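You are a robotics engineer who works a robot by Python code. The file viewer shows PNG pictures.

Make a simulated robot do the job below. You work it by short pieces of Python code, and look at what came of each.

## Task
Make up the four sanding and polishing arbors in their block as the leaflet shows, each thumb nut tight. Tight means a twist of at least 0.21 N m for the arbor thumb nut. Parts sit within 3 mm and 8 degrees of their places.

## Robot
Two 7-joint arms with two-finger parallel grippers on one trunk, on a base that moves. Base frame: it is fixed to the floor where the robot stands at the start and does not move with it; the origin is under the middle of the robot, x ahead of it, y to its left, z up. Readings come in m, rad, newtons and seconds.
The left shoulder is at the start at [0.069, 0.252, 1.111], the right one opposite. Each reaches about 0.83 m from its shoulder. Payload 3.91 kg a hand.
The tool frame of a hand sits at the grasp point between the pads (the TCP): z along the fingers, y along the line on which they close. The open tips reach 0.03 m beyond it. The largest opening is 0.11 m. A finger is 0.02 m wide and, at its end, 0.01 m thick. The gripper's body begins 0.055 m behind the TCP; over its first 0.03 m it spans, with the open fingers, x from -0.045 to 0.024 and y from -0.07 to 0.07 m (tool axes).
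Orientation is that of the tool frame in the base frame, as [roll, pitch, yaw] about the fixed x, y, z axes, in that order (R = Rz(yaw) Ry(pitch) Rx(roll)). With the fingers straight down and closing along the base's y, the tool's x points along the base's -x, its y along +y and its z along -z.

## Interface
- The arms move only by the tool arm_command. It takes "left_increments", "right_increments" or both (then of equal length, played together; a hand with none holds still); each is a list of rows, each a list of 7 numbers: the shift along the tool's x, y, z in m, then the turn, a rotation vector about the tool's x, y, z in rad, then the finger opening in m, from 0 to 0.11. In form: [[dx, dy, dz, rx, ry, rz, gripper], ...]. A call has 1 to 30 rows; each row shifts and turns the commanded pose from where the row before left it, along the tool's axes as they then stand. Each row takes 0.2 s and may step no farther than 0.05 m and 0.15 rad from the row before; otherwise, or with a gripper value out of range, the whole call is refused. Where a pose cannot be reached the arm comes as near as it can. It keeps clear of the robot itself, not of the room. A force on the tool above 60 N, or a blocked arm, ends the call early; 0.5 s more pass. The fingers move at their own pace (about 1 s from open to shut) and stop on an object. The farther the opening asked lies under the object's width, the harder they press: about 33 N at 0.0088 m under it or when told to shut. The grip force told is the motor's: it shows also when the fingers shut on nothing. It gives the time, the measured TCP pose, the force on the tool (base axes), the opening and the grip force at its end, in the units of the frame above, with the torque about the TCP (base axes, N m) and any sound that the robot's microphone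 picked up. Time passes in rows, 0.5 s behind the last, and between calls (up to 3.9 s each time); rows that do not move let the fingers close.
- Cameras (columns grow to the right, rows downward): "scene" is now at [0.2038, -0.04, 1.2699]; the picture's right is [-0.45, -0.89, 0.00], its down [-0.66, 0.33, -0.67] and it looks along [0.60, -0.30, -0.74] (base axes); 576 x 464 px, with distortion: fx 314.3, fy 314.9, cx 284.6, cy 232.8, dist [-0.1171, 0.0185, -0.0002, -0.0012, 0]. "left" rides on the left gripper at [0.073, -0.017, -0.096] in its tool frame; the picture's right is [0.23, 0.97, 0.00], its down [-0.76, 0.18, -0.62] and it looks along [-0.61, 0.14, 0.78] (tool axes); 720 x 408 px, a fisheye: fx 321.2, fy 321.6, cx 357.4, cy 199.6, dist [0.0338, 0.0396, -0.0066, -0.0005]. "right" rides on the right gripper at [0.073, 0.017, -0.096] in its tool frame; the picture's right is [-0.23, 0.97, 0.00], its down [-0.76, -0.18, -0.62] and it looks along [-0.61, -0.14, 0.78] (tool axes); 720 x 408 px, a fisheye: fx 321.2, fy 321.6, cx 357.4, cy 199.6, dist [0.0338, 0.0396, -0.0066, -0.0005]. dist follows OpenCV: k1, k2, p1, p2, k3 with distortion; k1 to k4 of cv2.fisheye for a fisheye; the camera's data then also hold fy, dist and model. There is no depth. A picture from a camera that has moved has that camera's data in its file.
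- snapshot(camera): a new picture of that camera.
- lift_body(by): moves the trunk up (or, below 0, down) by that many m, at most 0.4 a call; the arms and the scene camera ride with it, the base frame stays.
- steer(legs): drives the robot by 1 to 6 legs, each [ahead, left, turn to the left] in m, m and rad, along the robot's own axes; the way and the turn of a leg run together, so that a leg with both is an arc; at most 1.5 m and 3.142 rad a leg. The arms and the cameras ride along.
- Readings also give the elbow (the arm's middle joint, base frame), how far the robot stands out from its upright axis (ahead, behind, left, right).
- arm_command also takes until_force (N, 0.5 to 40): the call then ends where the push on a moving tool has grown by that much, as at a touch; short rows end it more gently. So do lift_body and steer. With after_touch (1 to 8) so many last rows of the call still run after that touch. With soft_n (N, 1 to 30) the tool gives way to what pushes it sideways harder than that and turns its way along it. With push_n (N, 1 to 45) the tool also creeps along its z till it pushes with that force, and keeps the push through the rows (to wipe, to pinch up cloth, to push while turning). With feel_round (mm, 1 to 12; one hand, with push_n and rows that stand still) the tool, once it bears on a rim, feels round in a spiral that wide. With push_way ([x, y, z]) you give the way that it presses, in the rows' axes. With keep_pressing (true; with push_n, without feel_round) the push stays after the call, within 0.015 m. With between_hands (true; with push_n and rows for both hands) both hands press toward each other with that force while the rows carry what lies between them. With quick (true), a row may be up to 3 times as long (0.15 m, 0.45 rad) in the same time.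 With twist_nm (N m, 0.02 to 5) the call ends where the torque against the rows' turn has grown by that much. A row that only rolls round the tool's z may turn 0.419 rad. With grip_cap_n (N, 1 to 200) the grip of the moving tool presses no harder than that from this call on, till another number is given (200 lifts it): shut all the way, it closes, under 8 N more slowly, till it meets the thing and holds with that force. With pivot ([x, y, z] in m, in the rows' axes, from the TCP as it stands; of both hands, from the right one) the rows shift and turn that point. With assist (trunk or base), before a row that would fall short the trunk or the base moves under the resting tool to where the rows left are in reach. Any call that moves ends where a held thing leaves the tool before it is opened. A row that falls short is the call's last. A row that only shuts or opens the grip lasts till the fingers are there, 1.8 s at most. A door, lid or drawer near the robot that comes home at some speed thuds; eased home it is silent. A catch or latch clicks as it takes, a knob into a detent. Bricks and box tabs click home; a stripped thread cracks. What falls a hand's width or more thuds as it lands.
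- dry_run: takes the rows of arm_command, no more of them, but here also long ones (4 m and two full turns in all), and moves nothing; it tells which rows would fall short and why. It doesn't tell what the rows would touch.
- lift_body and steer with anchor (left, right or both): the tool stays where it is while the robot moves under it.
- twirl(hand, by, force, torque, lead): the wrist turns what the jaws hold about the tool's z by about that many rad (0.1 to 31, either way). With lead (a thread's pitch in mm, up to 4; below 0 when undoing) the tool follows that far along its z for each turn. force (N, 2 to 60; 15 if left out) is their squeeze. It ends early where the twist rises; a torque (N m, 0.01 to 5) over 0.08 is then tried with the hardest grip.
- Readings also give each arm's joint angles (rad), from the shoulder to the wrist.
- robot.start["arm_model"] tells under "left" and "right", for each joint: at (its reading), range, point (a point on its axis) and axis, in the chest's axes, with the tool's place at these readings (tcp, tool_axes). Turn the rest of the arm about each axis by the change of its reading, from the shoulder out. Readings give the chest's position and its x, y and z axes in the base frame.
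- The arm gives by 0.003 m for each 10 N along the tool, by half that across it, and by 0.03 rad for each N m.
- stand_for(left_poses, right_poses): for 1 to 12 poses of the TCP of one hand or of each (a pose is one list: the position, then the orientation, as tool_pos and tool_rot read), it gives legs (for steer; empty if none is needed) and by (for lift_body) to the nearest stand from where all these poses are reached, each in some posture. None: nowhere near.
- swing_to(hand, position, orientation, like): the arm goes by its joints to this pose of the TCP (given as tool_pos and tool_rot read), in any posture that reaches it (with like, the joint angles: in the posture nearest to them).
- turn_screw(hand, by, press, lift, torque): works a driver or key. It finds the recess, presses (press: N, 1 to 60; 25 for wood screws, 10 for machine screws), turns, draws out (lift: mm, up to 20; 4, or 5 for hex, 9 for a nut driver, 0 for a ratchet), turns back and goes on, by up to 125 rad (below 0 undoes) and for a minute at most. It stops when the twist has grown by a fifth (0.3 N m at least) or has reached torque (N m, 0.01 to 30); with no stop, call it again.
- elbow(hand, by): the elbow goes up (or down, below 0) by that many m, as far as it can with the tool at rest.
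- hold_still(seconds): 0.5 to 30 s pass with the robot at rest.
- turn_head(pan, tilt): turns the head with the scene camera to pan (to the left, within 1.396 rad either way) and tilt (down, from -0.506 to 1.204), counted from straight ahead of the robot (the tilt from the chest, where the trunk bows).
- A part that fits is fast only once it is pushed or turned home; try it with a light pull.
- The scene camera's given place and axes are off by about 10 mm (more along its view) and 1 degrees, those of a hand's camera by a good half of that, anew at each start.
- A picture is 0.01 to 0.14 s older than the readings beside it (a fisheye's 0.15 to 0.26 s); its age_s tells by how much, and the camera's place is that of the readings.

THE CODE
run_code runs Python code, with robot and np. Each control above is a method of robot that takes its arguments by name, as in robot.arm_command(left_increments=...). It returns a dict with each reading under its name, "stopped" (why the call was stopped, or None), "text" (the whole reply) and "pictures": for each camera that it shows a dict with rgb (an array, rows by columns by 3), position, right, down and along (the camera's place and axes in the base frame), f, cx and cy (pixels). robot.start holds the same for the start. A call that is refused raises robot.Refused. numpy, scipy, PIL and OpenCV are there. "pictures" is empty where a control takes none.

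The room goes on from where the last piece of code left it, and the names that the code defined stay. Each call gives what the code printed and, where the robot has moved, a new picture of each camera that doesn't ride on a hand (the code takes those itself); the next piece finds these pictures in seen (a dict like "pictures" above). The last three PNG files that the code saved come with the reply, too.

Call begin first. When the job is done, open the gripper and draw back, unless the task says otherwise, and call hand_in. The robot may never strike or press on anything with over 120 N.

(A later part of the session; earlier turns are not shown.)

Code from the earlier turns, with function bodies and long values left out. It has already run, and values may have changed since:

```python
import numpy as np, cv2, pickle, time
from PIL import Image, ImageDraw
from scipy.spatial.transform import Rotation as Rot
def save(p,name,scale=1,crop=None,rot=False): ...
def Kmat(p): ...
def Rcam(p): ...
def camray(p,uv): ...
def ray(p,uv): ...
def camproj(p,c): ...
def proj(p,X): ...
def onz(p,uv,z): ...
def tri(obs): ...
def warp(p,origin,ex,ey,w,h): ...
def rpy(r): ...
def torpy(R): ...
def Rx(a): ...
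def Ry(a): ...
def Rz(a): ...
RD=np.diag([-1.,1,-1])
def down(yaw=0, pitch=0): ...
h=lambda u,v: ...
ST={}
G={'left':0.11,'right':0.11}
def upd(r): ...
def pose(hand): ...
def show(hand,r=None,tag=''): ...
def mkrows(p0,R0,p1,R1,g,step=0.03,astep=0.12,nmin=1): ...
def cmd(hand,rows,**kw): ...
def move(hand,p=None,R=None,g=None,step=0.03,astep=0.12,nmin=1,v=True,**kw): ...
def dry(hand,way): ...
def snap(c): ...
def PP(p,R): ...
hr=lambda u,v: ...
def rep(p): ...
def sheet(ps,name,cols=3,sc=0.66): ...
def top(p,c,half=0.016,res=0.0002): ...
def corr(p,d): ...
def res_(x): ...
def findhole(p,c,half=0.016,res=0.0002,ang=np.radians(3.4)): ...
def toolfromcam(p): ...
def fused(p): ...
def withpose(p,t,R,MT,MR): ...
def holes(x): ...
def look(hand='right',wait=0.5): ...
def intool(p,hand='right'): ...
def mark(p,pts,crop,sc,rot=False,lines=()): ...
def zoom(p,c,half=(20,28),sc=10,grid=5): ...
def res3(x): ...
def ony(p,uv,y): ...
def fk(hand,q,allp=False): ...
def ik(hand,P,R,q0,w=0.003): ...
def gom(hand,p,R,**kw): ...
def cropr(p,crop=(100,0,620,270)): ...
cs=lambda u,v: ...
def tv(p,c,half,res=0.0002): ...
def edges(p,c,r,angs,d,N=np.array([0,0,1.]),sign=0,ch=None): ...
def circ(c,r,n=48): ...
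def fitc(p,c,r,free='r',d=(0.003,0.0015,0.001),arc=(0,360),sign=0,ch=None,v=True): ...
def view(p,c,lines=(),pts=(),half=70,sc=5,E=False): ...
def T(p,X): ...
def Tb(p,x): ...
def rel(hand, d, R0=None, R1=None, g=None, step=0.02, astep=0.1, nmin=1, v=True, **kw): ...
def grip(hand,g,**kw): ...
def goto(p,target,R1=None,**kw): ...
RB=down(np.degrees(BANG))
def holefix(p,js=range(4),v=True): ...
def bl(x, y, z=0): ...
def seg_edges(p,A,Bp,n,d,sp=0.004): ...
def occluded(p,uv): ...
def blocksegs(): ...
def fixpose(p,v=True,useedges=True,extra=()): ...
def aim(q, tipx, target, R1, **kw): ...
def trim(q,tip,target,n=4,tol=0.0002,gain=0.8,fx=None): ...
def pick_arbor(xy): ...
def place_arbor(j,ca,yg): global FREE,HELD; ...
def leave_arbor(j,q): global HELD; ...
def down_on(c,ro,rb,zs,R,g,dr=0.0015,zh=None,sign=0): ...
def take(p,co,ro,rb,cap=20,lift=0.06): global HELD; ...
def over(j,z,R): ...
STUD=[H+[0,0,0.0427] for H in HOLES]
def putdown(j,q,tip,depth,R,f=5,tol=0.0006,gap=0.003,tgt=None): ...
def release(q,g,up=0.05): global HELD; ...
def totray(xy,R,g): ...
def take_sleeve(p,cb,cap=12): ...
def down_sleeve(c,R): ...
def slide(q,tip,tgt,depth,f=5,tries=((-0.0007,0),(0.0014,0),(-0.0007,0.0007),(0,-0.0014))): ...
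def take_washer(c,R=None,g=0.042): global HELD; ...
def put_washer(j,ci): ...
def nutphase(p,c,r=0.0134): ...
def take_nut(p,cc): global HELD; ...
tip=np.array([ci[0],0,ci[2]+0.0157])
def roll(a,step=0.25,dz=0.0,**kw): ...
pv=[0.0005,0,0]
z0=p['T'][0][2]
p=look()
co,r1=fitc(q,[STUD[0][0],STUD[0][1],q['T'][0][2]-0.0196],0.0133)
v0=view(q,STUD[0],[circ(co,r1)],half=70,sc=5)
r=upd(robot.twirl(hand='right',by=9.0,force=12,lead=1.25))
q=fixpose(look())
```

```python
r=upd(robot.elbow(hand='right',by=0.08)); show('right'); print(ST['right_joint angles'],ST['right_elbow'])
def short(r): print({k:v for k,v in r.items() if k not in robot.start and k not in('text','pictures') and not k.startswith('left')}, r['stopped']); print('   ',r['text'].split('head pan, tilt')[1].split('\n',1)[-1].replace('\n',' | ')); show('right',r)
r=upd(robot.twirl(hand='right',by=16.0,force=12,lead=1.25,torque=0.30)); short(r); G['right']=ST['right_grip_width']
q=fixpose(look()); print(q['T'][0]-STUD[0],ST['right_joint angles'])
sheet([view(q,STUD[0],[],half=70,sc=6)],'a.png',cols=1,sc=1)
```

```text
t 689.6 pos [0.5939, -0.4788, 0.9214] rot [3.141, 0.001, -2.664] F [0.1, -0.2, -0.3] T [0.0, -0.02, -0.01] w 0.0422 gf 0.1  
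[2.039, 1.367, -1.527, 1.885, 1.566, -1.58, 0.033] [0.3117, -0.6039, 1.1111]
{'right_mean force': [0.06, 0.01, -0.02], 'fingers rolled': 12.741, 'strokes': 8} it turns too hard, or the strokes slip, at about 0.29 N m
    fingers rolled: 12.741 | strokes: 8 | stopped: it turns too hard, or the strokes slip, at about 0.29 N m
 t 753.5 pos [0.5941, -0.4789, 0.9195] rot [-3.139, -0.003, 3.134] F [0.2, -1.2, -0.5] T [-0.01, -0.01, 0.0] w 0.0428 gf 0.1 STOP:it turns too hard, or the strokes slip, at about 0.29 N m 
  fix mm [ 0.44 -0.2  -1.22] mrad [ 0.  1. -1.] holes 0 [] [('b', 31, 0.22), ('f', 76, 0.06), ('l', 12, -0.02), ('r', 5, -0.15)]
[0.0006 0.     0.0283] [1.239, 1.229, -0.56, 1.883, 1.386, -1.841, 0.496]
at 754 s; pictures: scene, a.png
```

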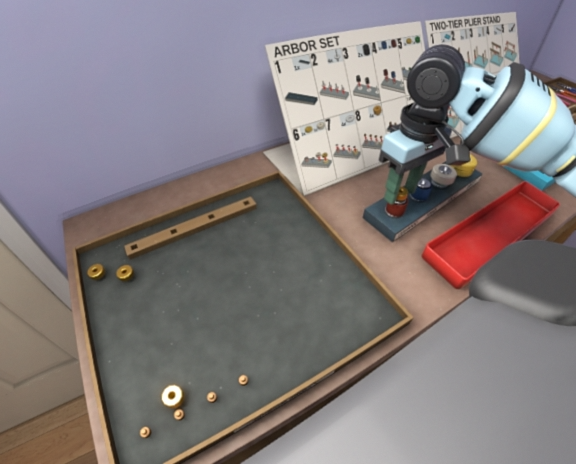

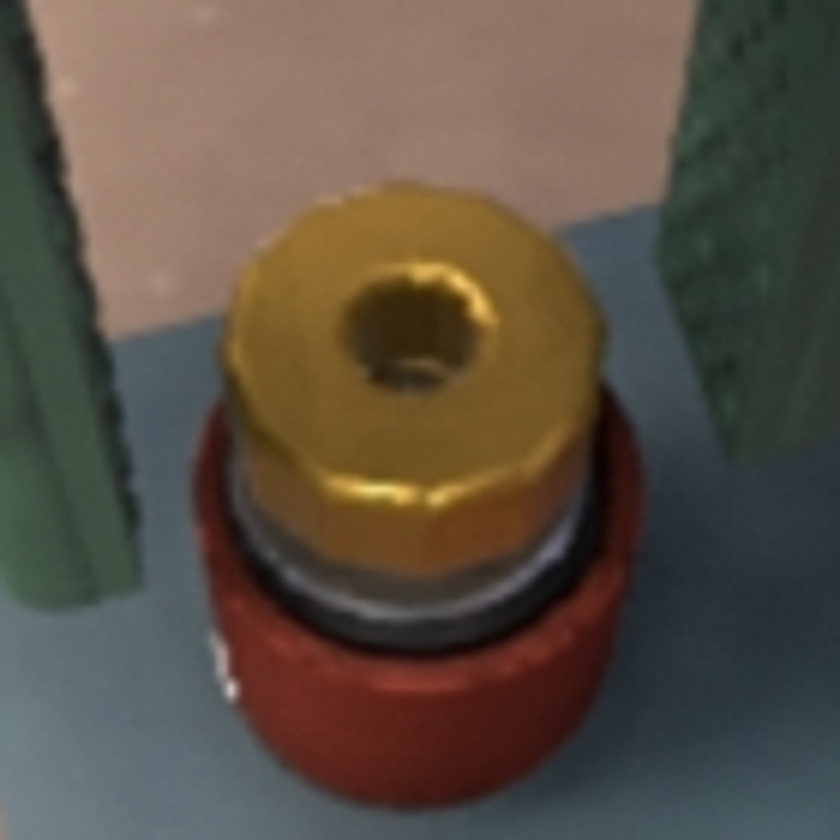

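```python
def tq(n=4):
    v=[];F=[]
    for i in range(n): r=upd(robot.hold_still(seconds=0.5)); v.append(r['right_torque'][2]); F.append(r['right_wrist_force'])
    return np.mean(v),np.mean(F,0)
def yawof(R): return np.degrees(np.arctan2(-R[1,0],-R[0,0]))
def verify(j,goal=0.28,maxsteps=14):
    q=fixpose(look(),v=False); co,r1=fitc(q,[STUD[j][0],STUD[j][1],0.8992],0.0133); ph,cc,poly=nutphase(q,co)
    y=yawof(q['T'][1]); y1=y+(ph-y+15)%30-15
    print('  nut',(cc-STUD[j])*1e3,'tool',T(q,cc)*1e3)
    goto(q,[cc[0],cc[1],0.9188],down(y1),v=False,g=0.034,step=0.002,astep=0.05)
    grip('right',0.0,grip_cap_n=30)
    t0,F=tq(); print('  start %.3f'%t0,F); best=t0
    for k in range(maxsteps):
        r=cmd('right',[[0,0,0,0,0,0.012 if best>0.12 else 0.02,0.0]]); t,F=tq(3); best=t
        print('  step',k,'torque %.3f'%t,'F',np.round(F,1),'yaw %.3f'%ST['right_tool_rot'][2],'w',ST['right_grip_width'],r['stopped'] or '', [l for l in r['text'].split('\n') if 'sound' in l or 'heard' in l] or '')
        if t>=goal: break
    pv_=look(wait=0)
    grip('right',0.04)
    q2=fixpose(look()); co,r1=fitc(q2,cc,0.0133); ph2,cc2,poly2=nutphase(q2,co)
    return t,[view(q,cc,[poly],half=70,sc=5),view(q2,cc2,[poly2],half=70,sc=5)],q2
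t,vs,q=verify(0); sheet(vs,'a.png',cols=2,sc=1)
```

```text
circle [ 0.595  -0.479   0.8992] r 0.0133 inl 62 / 90 rms 0.16 mm
  12-gon: flat normal at 6.1 deg, apothem 0.0131 [-0.0048 -0.022 ] inl 0.6333333333333333
  nut [ 1.0036 -0.4875  8.9351] tool [-0.5217 -0.4274 19.4157]
grip t 756.1 pos [0.5946, -0.4793, 0.9198] rot [3.137, 0.001, -3.038] F [0.5, 1.4, 0.2] T [0.03, 0.0, 0.01] w 0.0265 gf 32.9  
  start 0.013 [-0.025  0.65  -0.25 ]
  step 0 torque 0.077 F [-0.1  0.4  0.4] yaw -3.052 w 0.0265  
  step 1 torque 0.120 F [0.1 0.  0.2] yaw -3.074 w 0.0265  
  step 2 torque 0.130 F [-0.5  0.   0.1] yaw -3.092 w 0.0265  
  step 3 torque 0.127 F [-0.2 -0.1 -0.6] yaw -3.104 w 0.0265  
  step 4 torque 0.103 F [ 1.4  2.1 -0. ] yaw -3.115 w 0.0265  
  step 5 torque 0.143 F [ 0.4  0.1 -0.1] yaw -3.136 w 0.0265  
  step 6 torque 0.137 F [1.7 1.8 3. ] yaw 3.133 w 0.0265  
  step 7 torque 0.110 F [1.8 1.9 2.6] yaw 3.123 w 0.0265  
  step 8 torque 0.140 F [1.8 2.  2.5] yaw 3.101 w 0.0265  
  step 9 torque 0.137 F [2.3 1.8 0.4] yaw 3.092 w 0.0265  
  step 10 torque 0.117 F [0.3 0.5 0. ] yaw 3.079 w 0.0265  
  step 11 torque 0.140 F [-0.2 -0.  -0.1] yaw 3.056 w 0.0265  
  step 12 torque 0.127 F [0.2 0.2 0.5] yaw 3.045 w 0.0265  
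  step 13 torque 0.140 F [1.3 2.3 0.1] yaw 3.033 w 0.0265  
grip t 786.1 pos [0.5943, -0.479, 0.9206] rot [3.136, 0.002, 3.033] F [-0.1, 0.1, 0.3] T [0.02, 0.02, 0.01] w 0.0406 gf 0.1  
  fix mm [ 0.35 -0.57 -0.38] mrad [-0.6  0.9 -1. ] holes 0 [] [('b', 29, 0.31), ('f', 76, 0.08), ('l', 14, -0.06), ('r', 6, -0.15)]
  circle [ 0.5952 -0.4793  0.8992] r 0.0134 inl 58 / 90 rms 0.14 mm
  12-gon: flat normal at -2.5 deg, apothem 0.0132 [0.0397 0.0128] inl 0.5611111111111111
at 787 s; pictures: scene, a.png
```

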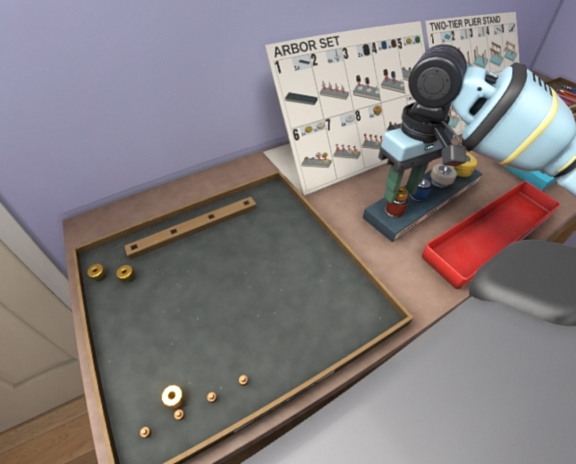

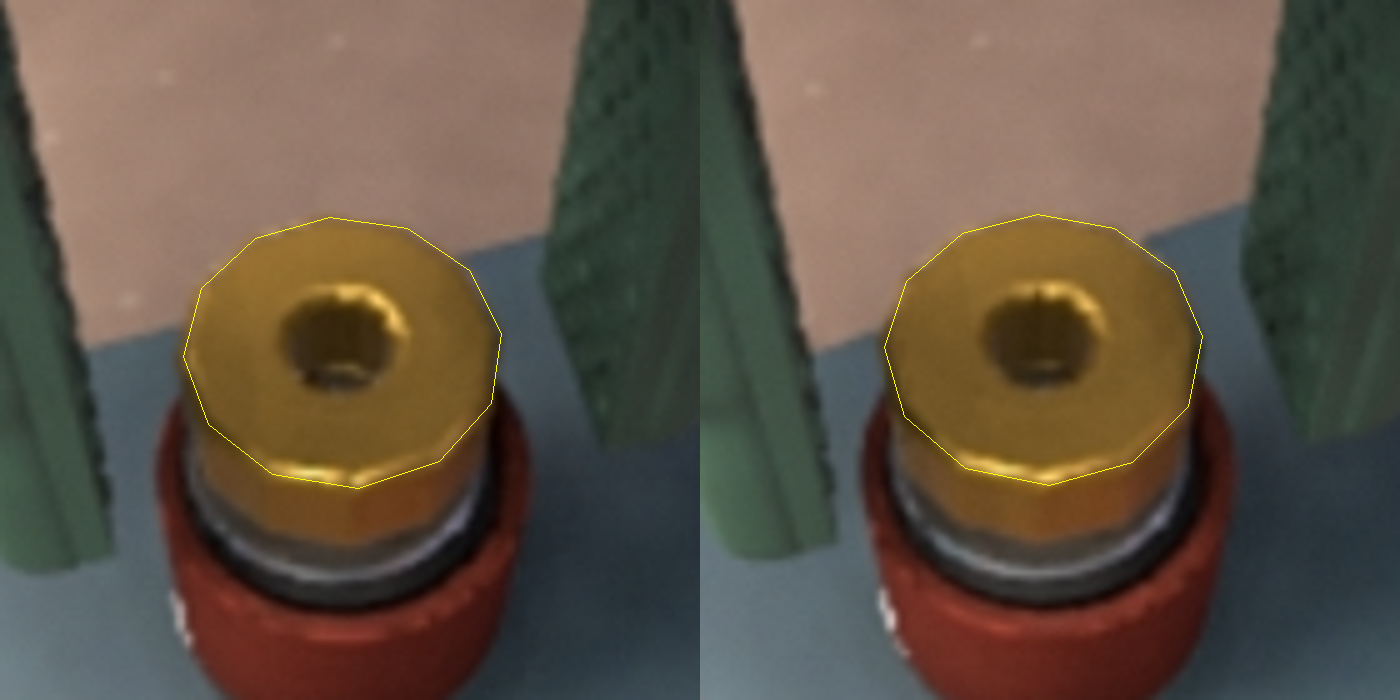

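```python
grip('right',0.034)
r=roll(-1.047,step=0.35)
q=fixpose(look()); co,r1=fitc(q,[STUD[0][0],STUD[0][1],0.8992],0.0133); ph,cc,poly=nutphase(q,co); y=yawof(q['T'][1]); y1=y+(ph-y+15)%30-15; print(y,y1,T(q,cc)*1e3)
goto(q,[cc[0],cc[1],0.9188],down(y1),g=0.034,step=0.002,astep=0.05)
grip('right',0.0,grip_cap_n=30)
def turnlog(n,da,goal,hold=2,**kw):
    for k in range(n):
        r=cmd('right',[[0,0,0,0,0,da/2,0.0]]*2,**kw); t1=r['right_torque'][2]; t,F=tq(hold)
        print('  step',k,'T end %.2f rest %.3f'%(t1,t),'F',np.round(F,1),'yaw %.3f z %.4f'%(ST['right_tool_rot'][2],ST['right_tool_pos'][2]),'w',ST['right_grip_width'],r['stopped'] or '', [l for l in r['text'].split('\n') if 'sound' in l or 'heard' in l] or '')
        if t>=goal or r['stopped']: break
    return t
turnlog(10,0.1,0.25,twist_nm=0.3)
p=look(wait=0); Image.fromarray(view(p,STUD[0],[],half=70,sc=6)).save('a.png')
```

```text
grip t 787.2 pos [0.5942, -0.479, 0.9206] rot [3.134, 0.002, 3.033] F [-0.2, -0.1, 0.1] T [0.01, 0.0, 0.03] w 0.0343 gf 0.1  
roll -1.05 t 788.3 pos [0.5939, -0.4788, 0.9203] rot [3.141, 0.005, -2.203] F [0.6, -1.1, 0.0] T [-0.03, -0.04, -0.03] w 0.0343 gf 0.0  
    q7 -0.45
  fix mm [-1.54 -0.13  0.2 ] mrad [-0.3 -0.   1.6] holes 0 [] [('b', 39, -0.01), ('f', 16, -0.02), ('l', 4, 0.01)]
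  circle [ 0.5942 -0.4777  0.8992] r 0.0127 inl 81 / 90 rms 0.15 mm
  12-gon: flat normal at -4.4 deg, apothem 0.0127 [ 0.0064 -0.0337] inl 0.9777777777777777
53.433866978279724 55.5503540158647 [-1.9788  0.179  20.9166]
 t 789.4 pos [0.596, -0.4775, 0.9184] rot [-3.141, -0.007, -2.169] F [-0.3, -0.2, 0.2] T [-0.03, 0.01, 0.03] w 0.0343 gf 0.1  
grip t 790.0 pos [0.5959, -0.4775, 0.9185] rot [-3.139, -0.007, -2.169] F [-0.4, -0.7, -0.2] T [0.01, -0.01, -0.04] w 0.0266 gf 32.7  
  step 0 T end 0.22 rest 0.110 F [0.6 0.2 0.3] yaw -2.239 z 0.9185 w 0.0266 stopped in row 2 (right hand): the torque grew by the amount asked; the commanded pose is now the measured one
at 792 s; pictures: scene, a.png
```

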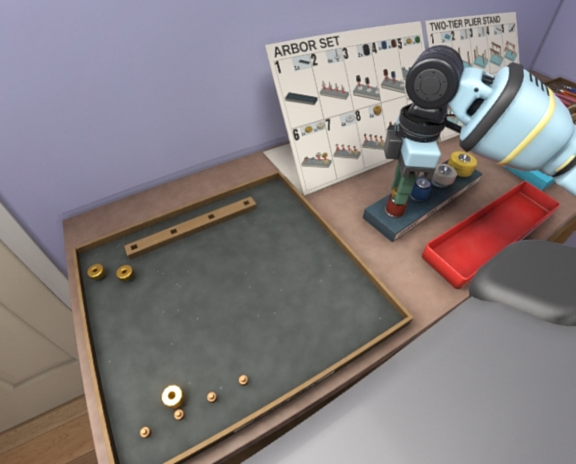

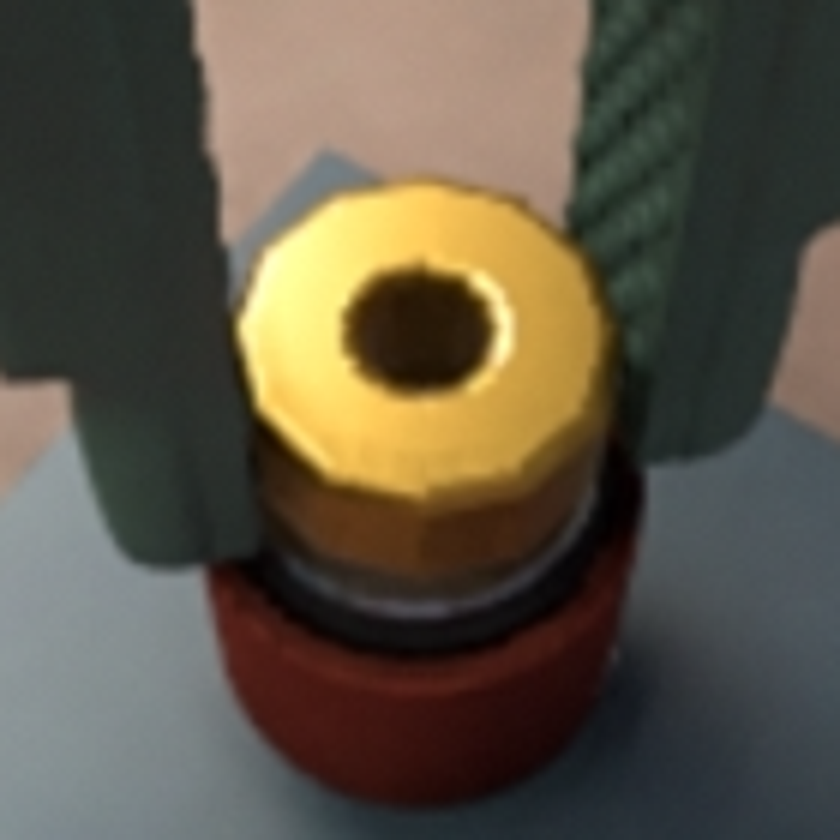

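```python
def regrip(cap=30):
    grip('right',0.034); grip('right',0.0,grip_cap_n=cap); t,F=tq(2); print('  T0 %.3f'%t,F)
def slow(da,n,tw):
    y0=ST['right_tool_rot'][2]
    r=cmd('right',[[0,0,0,0,0,da,0.0]]*n,twist_nm=tw); tr=[r['right_torque'][2]]
    for i in range(4): tr.append(upd(robot.hold_still(seconds=0.5))['right_torque'][2])
    print('  slow %.3f x%d tw %.2f: turned %.3f'%(da,n,tw,(y0-ST['right_tool_rot'][2]+np.pi)%(2*np.pi)-np.pi),tr,r['right_wrist_force'],r['stopped'],'t',r['time_s'],[l for l in r['text'].split('\n') if 'sound' in l or 'heard' in l] or '')
    return r
regrip(); r=slow(0.005,30,0.25)
regrip(); r=slow(0.012,30,0.25)
```

```text
grip t 792.6 pos [0.596, -0.4776, 0.9185] rot [-3.14, -0.005, -2.246] F [-0.2, -0.2, 0.9] T [-0.01, 0.0, 0.01] w 0.0344 gf 0.0  
grip t 793.2 pos [0.596, -0.4775, 0.9185] rot [-3.14, -0.005, -2.246] F [1.0, 0.3, -0.2] T [-0.01, -0.05, 0.01] w 0.0264 gf 32.7  
  T0 -0.005 [ 0.35  0.4  -0.05]
  slow 0.005 x30 tw 0.25: turned 0.090 [0.19, 0.12, 0.14, 0.1, 0.13] [1.3, 0.1, 0.6] stopped in row 21 (right hand): the torque grew by the amount asked; the commanded pose is now the measured one t 801.6 
grip t 804.2 pos [0.5958, -0.4775, 0.9186] rot [-3.136, -0.003, -2.336] F [0.3, -0.3, 0.7] T [0.0, -0.02, 0.0] w 0.0344 gf 0.0  
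grip t 804.8 pos [0.5959, -0.4775, 0.9187] rot [-3.136, -0.003, -2.336] F [-0.3, -0.6, 0.2] T [-0.02, 0.0, -0.01] w 0.0263 gf 32.5  
  T0 -0.005 [-0.15 -0.35  0.65]
  slow 0.012 x30 tw 0.25: turned 0.072 [0.17, 0.16, 0.17, 0.17, 0.14] [-0.7, 0.4, -0.1] stopped in row 8 (right hand): the torque grew by the amount asked; the commanded pose is now the measured one t 808.6
at 811 s; pictures: scene
```

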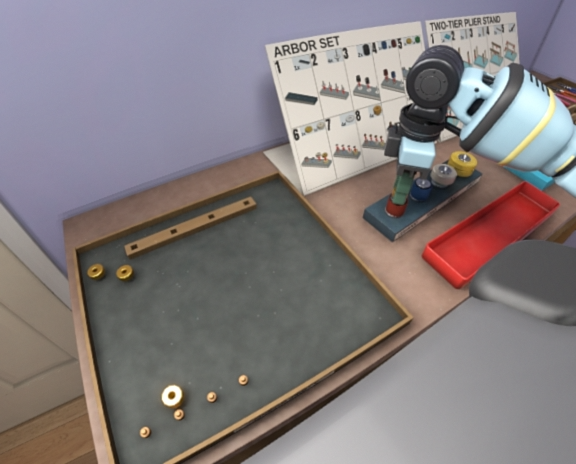

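```python
def phase_now(j):
    q=fixpose(look(),v=True); co,r1=fitc(q,[STUD[j][0],STUD[j][1],0.8992],0.013,v=False); ph,cc,poly=nutphase(q,co,r1); print('  hand yaw %.1f'%yawof(q['T'][1]),'tool',T(q,cc)*1e3); return q,ph,cc,poly
q,ph,cc,poly=phase_now(0)
grip('right',0.036); q,ph,cc,poly=phase_now(0)
grip('right',0.0,grip_cap_n=30)
for k in range(4):
    r=cmd('right',[[0,0,0,0,0,0.01,0.0]]*8,twist_nm=0.3 if k else 0.42); tr=[r['right_torque'][2]]
    for i in range(4): tr.append(upd(robot.hold_still(seconds=0.5))['right_torque'][2])
    print(k,'yaw',ST['right_tool_rot'][2],tr,ST['right_wrist_force'],r['stopped'],[l for l in r['text'].split('\n') if 'sound' in l or 'heard' in l] or '')
    if r['stopped'] or np.mean(tr[1:])>0.23: break
q,ph,cc,poly=phase_now(0)
Image.fromarray(view(q,STUD[0],[poly],half=70,sc=6)).save('a.png')
```

```text
fix mm [-1.48 -0.59 -0.13] mrad [-0.4  0.1  1.5] holes 0 [] [('b', 40, 0.0), ('f', 17, 0.01), ('l', 7, 0.0)]
  12-gon: flat normal at 14.2 deg, apothem 0.0126 [ 0.0011 -0.019 ] inl 0.5111111111111111
  hand yaw 42.1 tool [ 0.2855  0.0398 19.8995]
grip t 811.7 pos [0.596, -0.4778, 0.9187] rot [-3.14, -0.001, -2.408] F [-0.2, 0.5, 0.2] T [0.0, -0.01, 0.0] w 0.0366 gf 0.1  
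  fix mm [-1.47 -0.63 -0.15] mrad [-0.5  0.1  1.3] holes 0 [] [('b', 38, -0.0), ('f', 16, 0.01), ('l', 8, -0.0)]
  12-gon: flat normal at -13.9 deg, apothem 0.0133 [ 0.0096 -0.0636] inl 0.5
  hand yaw 42.1 tool [ 0.6241 -0.7334 19.8897]
grip t 812.8 pos [0.5961, -0.4778, 0.9187] rot [-3.138, -0.001, -2.408] F [0.1, 0.0, 0.0] T [-0.03, 0.02, -0.03] w 0.0266 gf 33.4  
0 yaw -2.482 [0.21, 0.21, 0.16, 0.2, 0.13] [0.4, 0.9, 0.8] None 
1 yaw -2.562 [0.28, 0.22, 0.21, 0.2, 0.18] [2.7, -1.4, 0.2] None 
2 yaw -2.64 [0.37, 0.26, 0.25, 0.2, 0.2] [-0.4, -0.4, -0.3] None 
3 yaw -2.719 [0.31, 0.26, 0.2, 0.21, 0.2] [-0.2, -0.1, 0.2] None 
  fix mm [ 1.17  0.84 -1.16] mrad [ 0.5  0.3 -0.4] holes 0 [] [('b', 42, 0.04), ('f', 59, 0.05), ('l', 10, 0.0)]
  12-gon: flat normal at -2.2 deg, apothem 0.0130 [-0.0271  0.0675] inl 0.5166666666666667
  hand yaw 24.1 tool [ 1.82   -0.134  17.8679]
at 831 s; pictures: scene, a.png
```

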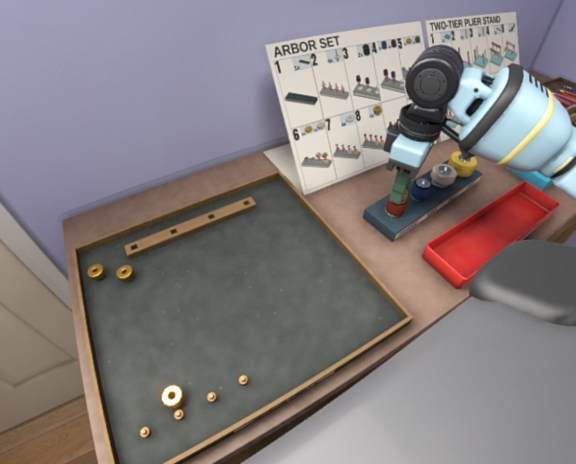

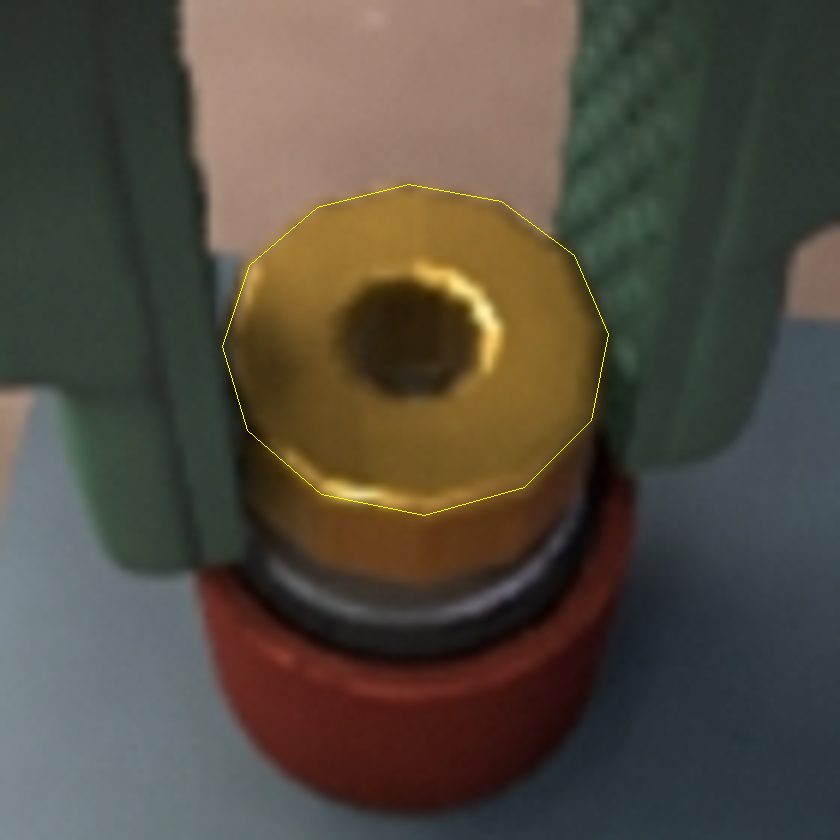

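```python
for k in range(6):
    t,F=tq(6); print(ST['time_s'],'T %.3f'%t,np.round(F,1),ST['right_tool_rot'],ST['right_joint angles'][6])
```

```text
833.9 T 0.157 [ 0.1 -0.4 -0. ] [-3.136, -0.004, -2.721] 0.066
837.0 T 0.127 [ 0.5 -0.3  0. ] [-3.136, -0.004, -2.721] 0.066
840.0 T 0.128 [ 0.1 -0.3  0. ] [-3.136, -0.004, -2.721] 0.066
843.1 T 0.130 [ 0.6 -0.1 -0.2] [-3.136, -0.004, -2.721] 0.066
846.2 T 0.127 [ 0.6 -0.6  0.1] [-3.136, -0.004, -2.721] 0.066
849.2 T 0.130 [ 0.7  0.1 -0.1] [-3.136, -0.004, -2.721] 0.066
at 849 s; pictures: scene
```

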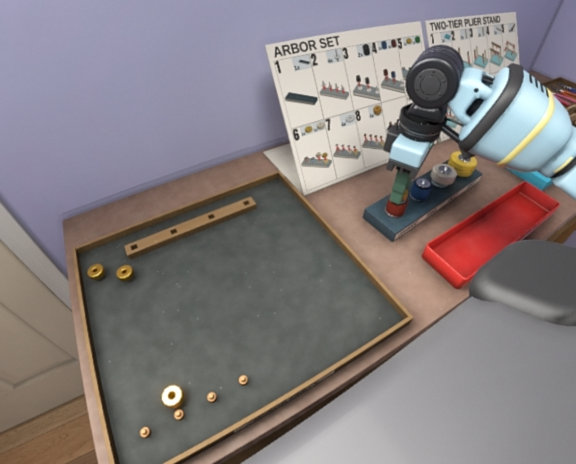

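```python
def snug(goal=0.27,nmax=8,rows=6,da=0.01,lim=0.48):
    tprev=tq(1)[0]
    for k in range(nmax):
        r=cmd('right',[[0,0,0,0,0,da,0.0]]*rows,twist_nm=float(max(0.15,lim-max(tprev,0)))); tr=[r['right_torque'][2]]
        for i in range(4): tr.append(upd(robot.hold_still(seconds=0.5))['right_torque'][2])
        tprev=np.mean(tr[-2:]); m=np.mean(tr[1:])
        print('  ',k,'yaw',ST['right_tool_rot'][2],tr,'mean %.3f'%m,ST['right_wrist_force'],'w',ST['right_grip_width'],r['stopped'] or '',[l for l in r['text'].split('\n') if 'sound' in l or 'heard' in l] or '')
        if r['stopped'] or m>=goal: break
    return m
regrip(); snug(nmax=6)
grip('right',0.036); q,ph,cc,poly=phase_now(0)
Image.fromarray(view(q,STUD[0],[poly],half=70,sc=6)).save('a.png')
```

```text
grip t 849.8 pos [0.5947, -0.4765, 0.9176] rot [-3.139, -0.004, -2.73] F [0.8, -0.3, 0.7] T [-0.02, 0.01, -0.02] w 0.0347 gf 0.0  
grip t 850.4 pos [0.5949, -0.4769, 0.9178] rot [-3.139, -0.004, -2.73] F [0.5, -0.1, 0.7] T [0.01, -0.03, -0.02] w 0.0268 gf 33.0  
  T0 -0.015 [ 0.45 -0.5   0.55]
   0 yaw -2.781 [0.27, 0.18, 0.16, 0.19, 0.15] mean 0.170 [-0.3, -2.4, 2.8] w 0.0268  
   1 yaw -2.839 [0.3, 0.23, 0.2, 0.17, 0.17] mean 0.193 [-0.2, -2.4, 0.5] w 0.0268  
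   2 yaw -2.903 [0.27, 0.25, 0.19, 0.19, 0.18] mean 0.203 [-0.9, -3.0, 0.6] w 0.0268  
   3 yaw -2.963 [0.36, 0.27, 0.25, 0.21, 0.2] mean 0.232 [-1.2, -2.7, 0.6] w 0.0268  
   4 yaw -3.021 [0.37, 0.26, 0.23, 0.2, 0.19] mean 0.220 [2.2, -2.9, 0.2] w 0.0269  
   5 yaw -3.078 [0.28, 0.25, 0.23, 0.15, 0.19] mean 0.205 [-1.2, -2.6, 0.5] w 0.0269  
grip t 874.5 pos [0.5959, -0.478, 0.9195] rot [-3.138, -0.002, -3.085] F [0.5, 0.5, -0.7] T [0.04, 0.01, 0.04] w 0.0358 gf 0.0  
  fix mm [ 0.93  0.55 -0.74] mrad [ 0.8  0.1 -0.6] holes 0 [] [('b', 37, 0.0), ('f', 75, -0.0), ('l', 13, 0.02), ('r', 3, 0.13)]
  12-gon: flat normal at 12.3 deg, apothem 0.0130 [-0.019   0.0604] inl 0.5666666666666667
  hand yaw 3.1 tool [ 1.9462 -1.3556 19.1901]
at 875 s; pictures: scene, a.png
```

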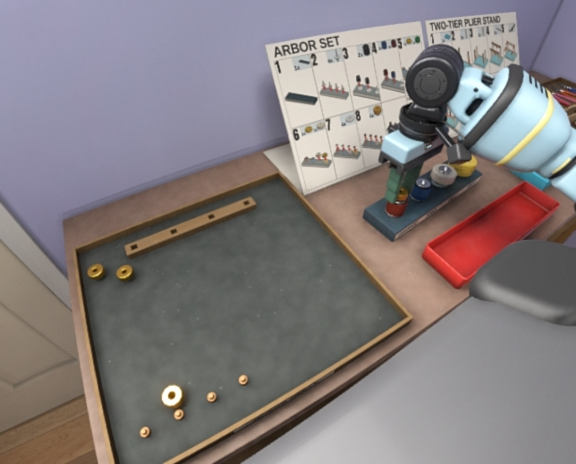

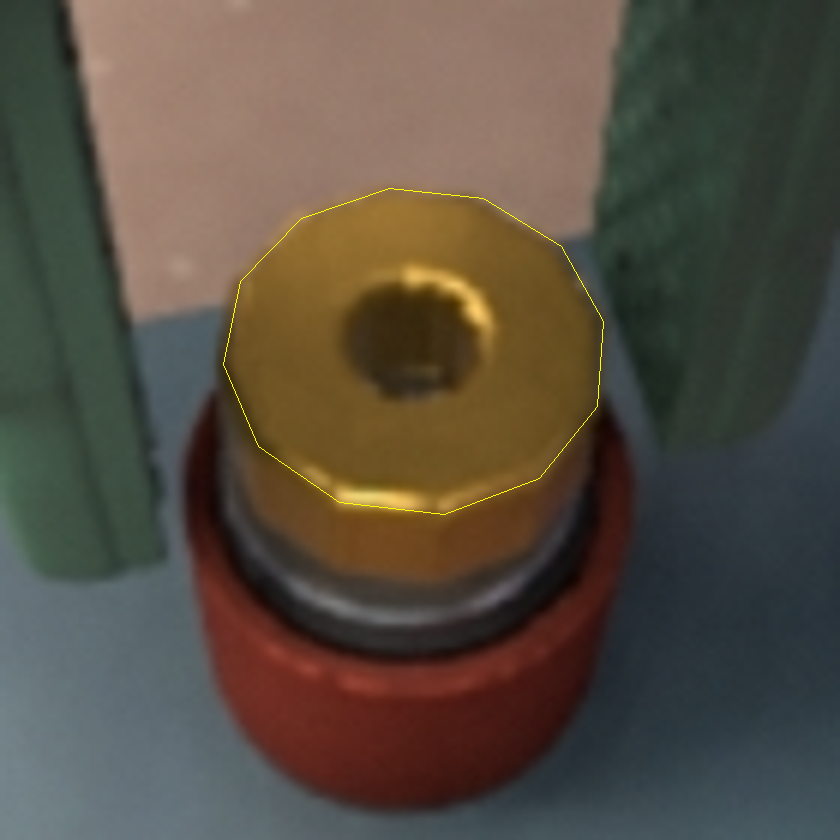

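```python
print({k:v for k,v in ST.items() if k not in robot.start})
rel('right',[0,0,0.045],q['T'][1],step=0.012,v=False); HELD=None
upd(robot.elbow(hand='right',by=0.08))
def down_nut(c,yaw0=0,g=0.044):
    totray(c,down(yaw0),g)
    gom('right',[c[0],c[1],0.90],down(yaw0),v=False)
    cc=np.array([c[0],c[1],0.842]); phs=[]
    for z in (0.882,0.873,0.8625,None):
        p=look(); co,r1=fitc(p,cc,0.0133,v=False); ph,cc,poly=nutphase(p,co,r1); phs.append(ph); assert abs(r1-0.0131)<0.0007
        if z==0.882: goto(p,[cc[0],cc[1],z],None,step=0.006,v=False)
        elif z==0.873:
            y1=yaw0+(ph-yaw0+15)%30-15; goto(p,[cc[0],cc[1],z],down(y1),step=0.006,v=False)
        elif z: goto(p,[cc[0],cc[1],z],None,step=0.004,v=False)
    print('  tool',T(p,cc)*1e3,'hand yaw',yawof(p['T'][1])); show('right')
    return p,cc,view(p,cc,[poly],half=90,sc=3.9)
p,cc,v0=down_nut([0.7423,0.002],0)
Image.fromarray(v0).save('a.png')
```

```text
{"right joints allow a turn about the tool's z of": [2.618, -3.316], 'left_mean force': [0.0, -0.09, 0.19], 'right_mean force': [-0.67, -0.1, 0.17], 'left hand out of reach, approached as far as the arm can': 'row 12 (row 12: joint 1, 6 at its end (1 is at the shoulder); short by 0.018 m and 0.0 rad)', "left joints allow a turn about the tool's z of": [4.014, -1.92], 'the left hand was carried 0.013 m aside': '', 'stopped in row 8 (right hand)': 'the torque grew by the amount asked; the commanded pose is now the measured one', 'stopped in row 14 (right hand)': "the force on the tool changed by as much as was asked; the commanded pose now lies on the row's line, as far along as the tool got", 'stopped in row 23 (right hand)': "the force on the tool changed by as much as was asked; the commanded pose now lies on the row's line, as far along as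 the tool got", 'stopped in row 18 (right hand)': "the force on the tool changed by as much as was asked; the commanded pose now lies on the row's line, as far along as the tool got", 'stopped in row 4 (right hand)': "the force on the tool changed by as much as was asked; the commanded pose now lies on the row's line, as far along as the tool got", 'stopped in row 5 (right hand)': "the force on the tool changed by as much as was asked; the commanded pose now lies on the row's line, as far along as the tool got", 'stopped in row 15 (right hand)': "the force on the tool changed by as much as was asked; the commanded pose now lies on the row's line, as far along as the tool got", 'stopped in row 3 (right hand)': "the force on the tool changed by as much as was asked; the commanded pose now lies on the row's line, as far along as the tool got", 'stopped in row 11 (right hand)': "the force on the tool changed by as much as was asked; the commanded pose now lies on the row's line, as far along as the tool got", 'stopped in row 10 (right hand)': "the force on the tool changed by as much as was asked; the commanded pose now lies on the row's line, as far along as the tool got", 'stopped in row 6 (right hand)': "the force on the tool changed by as much as was asked; the commanded pose now lies on the row's line, as far along as the tool got", 'fingers rolled': 12.741, 'strokes': 8, 'stopped in row 2 (right hand)': 'the torque grew by the amount asked; the commanded pose is now the measured one', 'stopped in row 21 (right hand)': 'the torque grew by the amount asked; the commanded pose is now the measured one'}
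  12-gon: flat normal at 2.0 deg, apothem 0.0132 [-0.0385 -0.0061] inl 0.7777777777777778
  12-gon: flat normal at 1.9 deg, apothem 0.0133 [ 0.0819 -0.0511] inl 0.6444444444444445
  12-gon: flat normal at 0.1 deg, apothem 0.0132 [0.0376 0.0098] inl 0.7
  12-gon: flat normal at -0.7 deg, apothem 0.0132 [-0.0131  0.0101] inl 0.7277777777777777
  tool [ 0.9895 -0.2831 20.2259] hand yaw 2.0341960233533367
 t 888.5 pos [0.7441, 0.0038, 0.8624] rot [3.141, 0.004, -3.106] F [-0.7, -0.9, -0.4] T [0.0, 0.01, 0.0] w 0.0436 gf 0.1
at 889 s; pictures: scene, a.png
```

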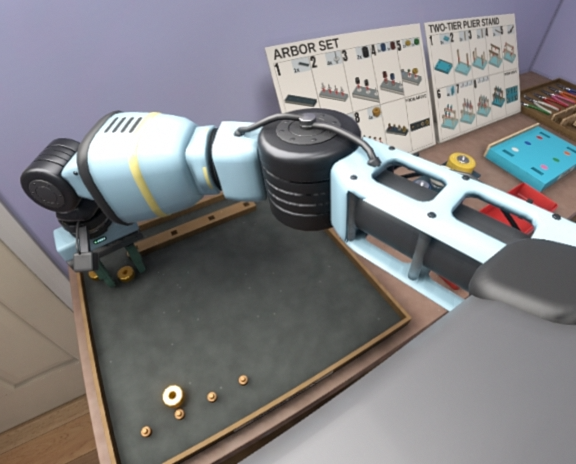

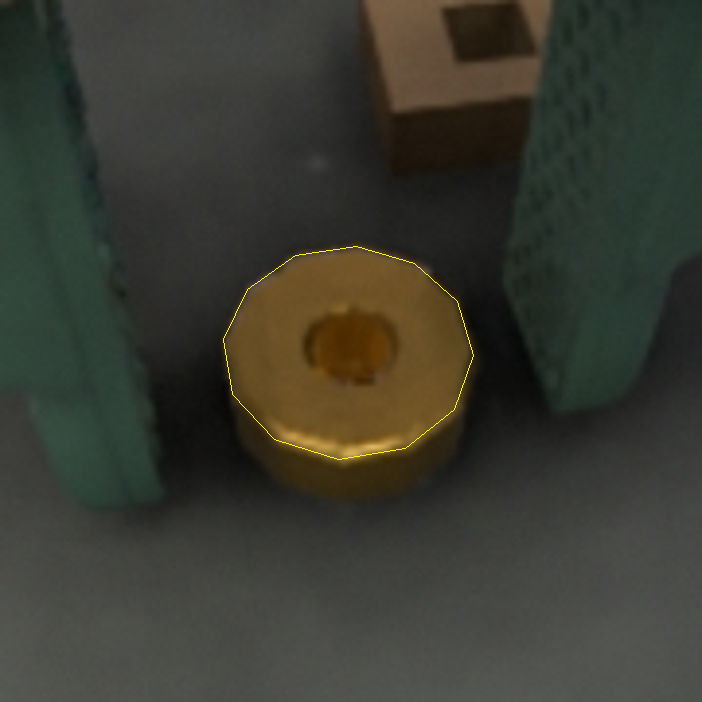

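```python
rel('right',[-0.0007,0,0],p['T'][1],v=False); p=look(); co,r1=fitc(p,cc,0.0133); ph,cc,poly=nutphase(p,co,r1)
ci,v0=take_nut(p,cc)
def start_nut(j,ci):
    q=over(j,0.965,RB)
    tip=np.array([ci[0],0,ci[2]+0.0157])
    q,e,q0=putdown(j,q,tip,0.004,RB,tol=0.0005,f=3)
    v1=view(q,STUD[j],[],half=70,sc=5)
    r=cmd('right',[[0,0,0,0,0,0,0.0]]*8,push_n=3); show('right')
    q=fixpose(look(),v=False); print('  after push',(Tb(q,tip)-STUD[j])*1e3)
    a=min(2.4,2.8-ST['right_joint angles'][6])
    r=roll(a,step=0.2,push_n=3,pivot=[float(ci[0])*0.8,0,0],twist_nm=0.12)
    p=look(); print('  z',(Tb(p,tip)-STUD[j])*1e3); show('right')
    return p,tip,a,[v1,view(p,STUD[j],[],half=70,sc=5)]
p,tip,a,vs=start_nut(1,ci)
sheet(vs,'a.png',cols=2,sc=1)
```

```text
circle [0.7421 0.0027 0.842 ] r 0.0133 inl 73 / 90 rms 0.16 mm
  12-gon: flat normal at -0.5 deg, apothem 0.0132 [0.018  0.0065] inl 0.7944444444444444
grip t 890.0 pos [0.7416, 0.0018, 0.8627] rot [3.141, 0.004, -3.106] F [-0.1, -0.1, 0.9] T [0.0, 0.0, -0.03] w 0.0326 gf 0.0  
grip t 890.8 pos [0.7416, 0.0017, 0.8626] rot [3.141, 0.004, -3.106] F [0.5, 0.3, 0.1] T [0.01, 0.03, -0.01] w 0.0266 gf 18.8  
 t 893.2 pos [0.7412, 0.0031, 0.9215] rot [-3.141, 0.004, -3.106] F [-0.2, -0.2, -1.3] T [0.01, -0.02, 0.01] w 0.0265 gf 19.0  
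  circle [-0.0002 -0.0003  0.0204] r 0.0133 inl 47 / 60 rms 0.15 mm
  circle [-0.0004  0.0004  0.0204] r 0.0046 inl 86 / 90 rms 0.13 mm
  fix mm [0.29 0.39 1.  ] mrad [0.  0.3 4.3] holes 0 [] [('b', 44, 0.04), ('f', 74, 0.1), ('l', 18, -0.09), ('r', 6, -0.07)]
  fix mm [ 0.52  0.97 -0.73] mrad [-0.4  0.4 -0.6] holes 0 [] [('b', 31, 0.17), ('f', 63, 0.05), ('l', 15, -0.03), ('r', 3, -0.73)]
  err [1.226  1.8029 1.0572] [ 0.0001 -0.0032 -0.0046]
  err mm [-0.7673 -1.018   1.4923] rot [ 0.0011 -0.0034  0.0561]
  err mm [ 0.1522  0.3974 -0.4943] rot [ 0.001  -0.0031  0.0564]
 t 906.4 pos [0.5966, -0.5543, 0.9265] rot [3.141, 0.004, -3.089] F [-0.1, -0.3, 0.4] T [0.01, 0.02, -0.01] w 0.0265 gf 19.1 STOP:stopped in row 4 (right hand): the force on the tool changed by as much as was asked; the commanded pose now lies on the row's line, as far along as the tool got 
  fix mm [ 0.78  0.29 -0.23] mrad [0.5 0.4 3.4] holes 0 [] [('b', 31, 0.18), ('f', 73, 0.07), ('l', 15, -0.05), ('r', 10, -0.05)]
  end [-0.2527 -0.3476 -0.1048]
 t 906.9 pos [0.5966, -0.5543, 0.9265] rot [3.141, 0.004, -3.089] F [-0.1, 0.0, -0.6] T [0.03, 0.01, -0.01] w 0.0265 gf 18.8  
 t 908.7 pos [0.5966, -0.5543, 0.9265] rot [3.141, 0.004, -3.089] F [0.0, -0.9, 3.0] T [0.02, 0.0, -0.01] w 0.0265 gf 19.2  
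  after push [-0.2618 -0.3773 -0.1   ]
roll 2.40 t 912.0 pos [0.5972, -0.5555, 0.9259] rot [3.139, -0.004, 0.791] F [0.4, -0.5, 1.3] T [0.02, 0.01, 0.01] w 0.0265 gf 19.4  
    q7 2.62
  z [-0.4369  0.1138 -0.8683]
 t 912.5 pos [0.5972, -0.5555, 0.9259] rot [3.139, -0.004, 0.791] F [0.5, -0.2, 2.9] T [0.04, 0.02, 0.03] w 0.0265 gf 18.9
at 913 s; pictures: scene, a.png
```

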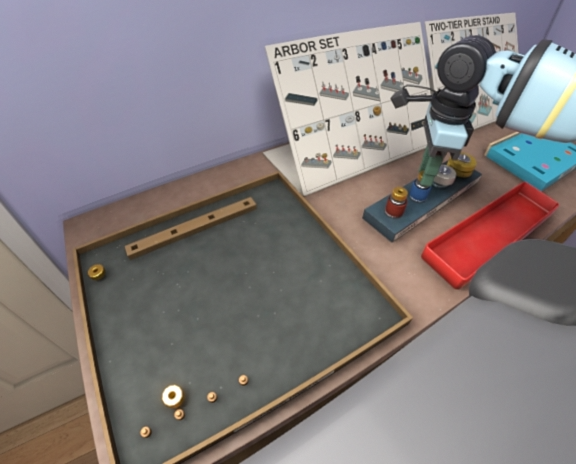

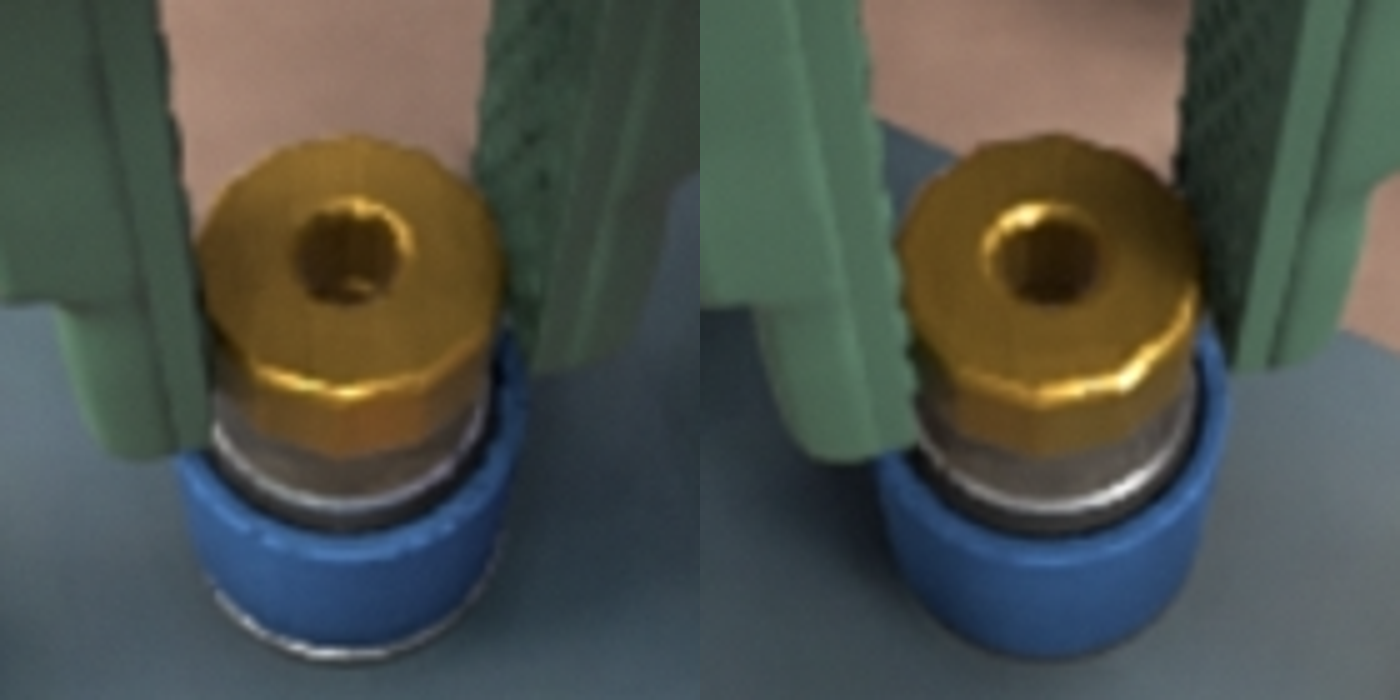

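```python
def pulltest(j):
    p0=look(wait=0)
    r=rel('right',[0,0,0.003],p0['T'][1],step=0.0006,until_force=6)
    p1=look(); print('  rose',(p1['T'][0][2]-p0['T'][0][2])*1e3)
    c=[0,0,0.04]
    return [view(intool(p0),c,[],half=60,sc=5.8),view(intool(p1),c,[],half=60,sc=5.8)]
sheet(pulltest(1),'a.png',cols=2,sc=1)
```

```text
t 913.8 pos [0.5978, -0.5539, 0.9262] rot [3.139, -0.007, 0.794] F [0.7, 0.9, -2.9] T [0.09, -0.01, 0.01] w 0.0265 gf 19.1  
  rose 1.3649745905560673
at 914 s; pictures: scene, a.png
```

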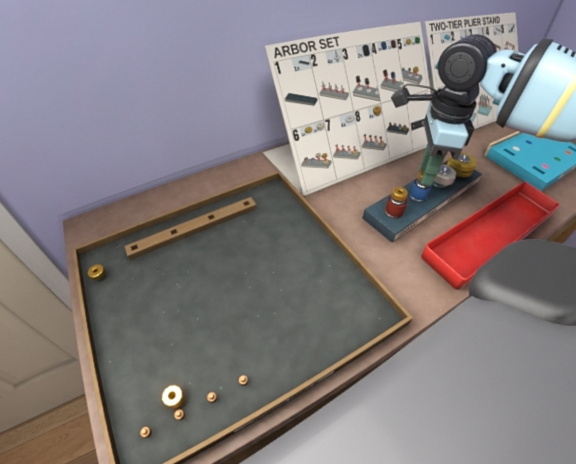

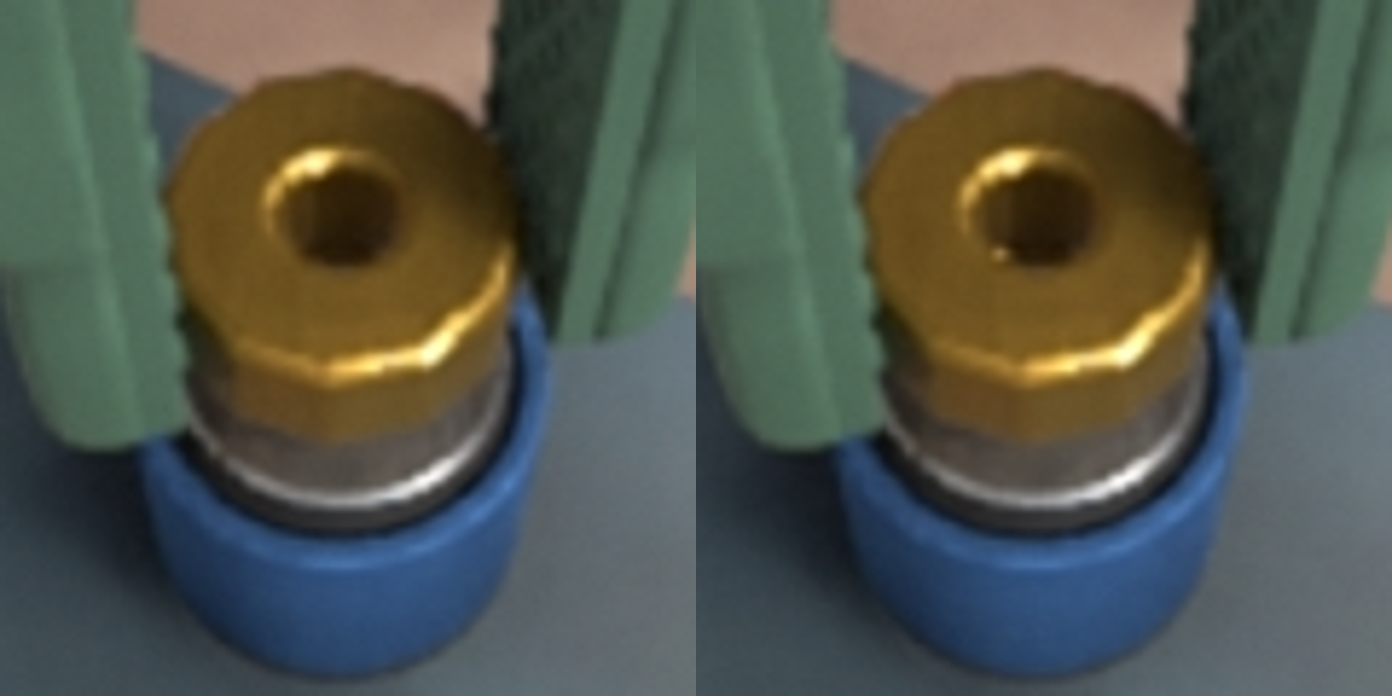

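```python
def rundown(j,a,by,**kw):
    r=rel('right',[0,0,-0.004],step=0.0006,until_force=4,v=False)
    grip('right',0.035); roll(-a,step=0.4)
    q=fixpose(look(),v=False); ztop=q['T'][0][2]-0.020
    print('  tool rel stud',(q['T'][0]-STUD[j])*1e3)
    goto(q,[STUD[j][0],STUD[j][1],q['T'][0][2]],RB,v=False)
    r=upd(robot.twirl(hand='right',by=by,force=12,lead=1.25,**kw)); short(r); G['right']=ST['right_grip_width']
    q=fixpose(look()); print(q['T'][0]-STUD[j],ST['right_joint angles'])
    return q
q=rundown(1,a,28.0)
Image.fromarray(view(q,STUD[1],[],half=70,sc=6)).save('a.png')
```

```text
t 916.5 pos [0.5984, -0.5549, 0.9248] rot [3.139, -0.005, 0.794] F [1.0, 0.3, -0.4] T [0.02, -0.04, 0.03] w 0.0265 gf 18.7 STOP:stopped in row 7 (right hand): the force on the tool changed by as much as was asked; the commanded pose now lies on the row's line, as far along as the tool got 
grip t 917.0 pos [0.5985, -0.5553, 0.9266] rot [3.139, -0.005, 0.794] F [-0.5, 0.5, 0.3] T [-0.02, 0.01, -0.01] w 0.0344 gf 0.0  
roll -2.40 t 918.7 pos [0.5986, -0.5553, 0.9261] rot [3.136, -0.003, -3.085] F [-0.2, 0.4, 0.6] T [-0.02, -0.01, 0.01] w 0.0344 gf 0.1  
    q7 0.208
  tool rel stud [ 0.2377 -1.1347 35.1292]
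{'right_mean force': [-0.25, -0.03, 0.03], 'fingers rolled': 18.151, 'strokes': 7} None
    fingers rolled: 18.151 | strokes: 7
 t 978.6 pos [0.5977, -0.5548, 0.922] rot [-3.134, 0.006, 0.741] F [0.1, -0.1, 0.5] T [0.0, 0.02, 0.02] w 0.0424 gf 0.1  
  fix mm [ 0.76 -0.62  0.59] mrad [0.4 0.6 0.3] holes 0 [] [('b', 51, -0.03), ('f', 20, -0.16), ('l', 14, 0.02), ('r', 6, 0.13)]
[ 0.0004 -0.0003  0.0319] [1.016, 1.096, -0.145, 1.684, 1.175, -2.012, 2.576]
at 979 s; pictures: scene, a.png
```

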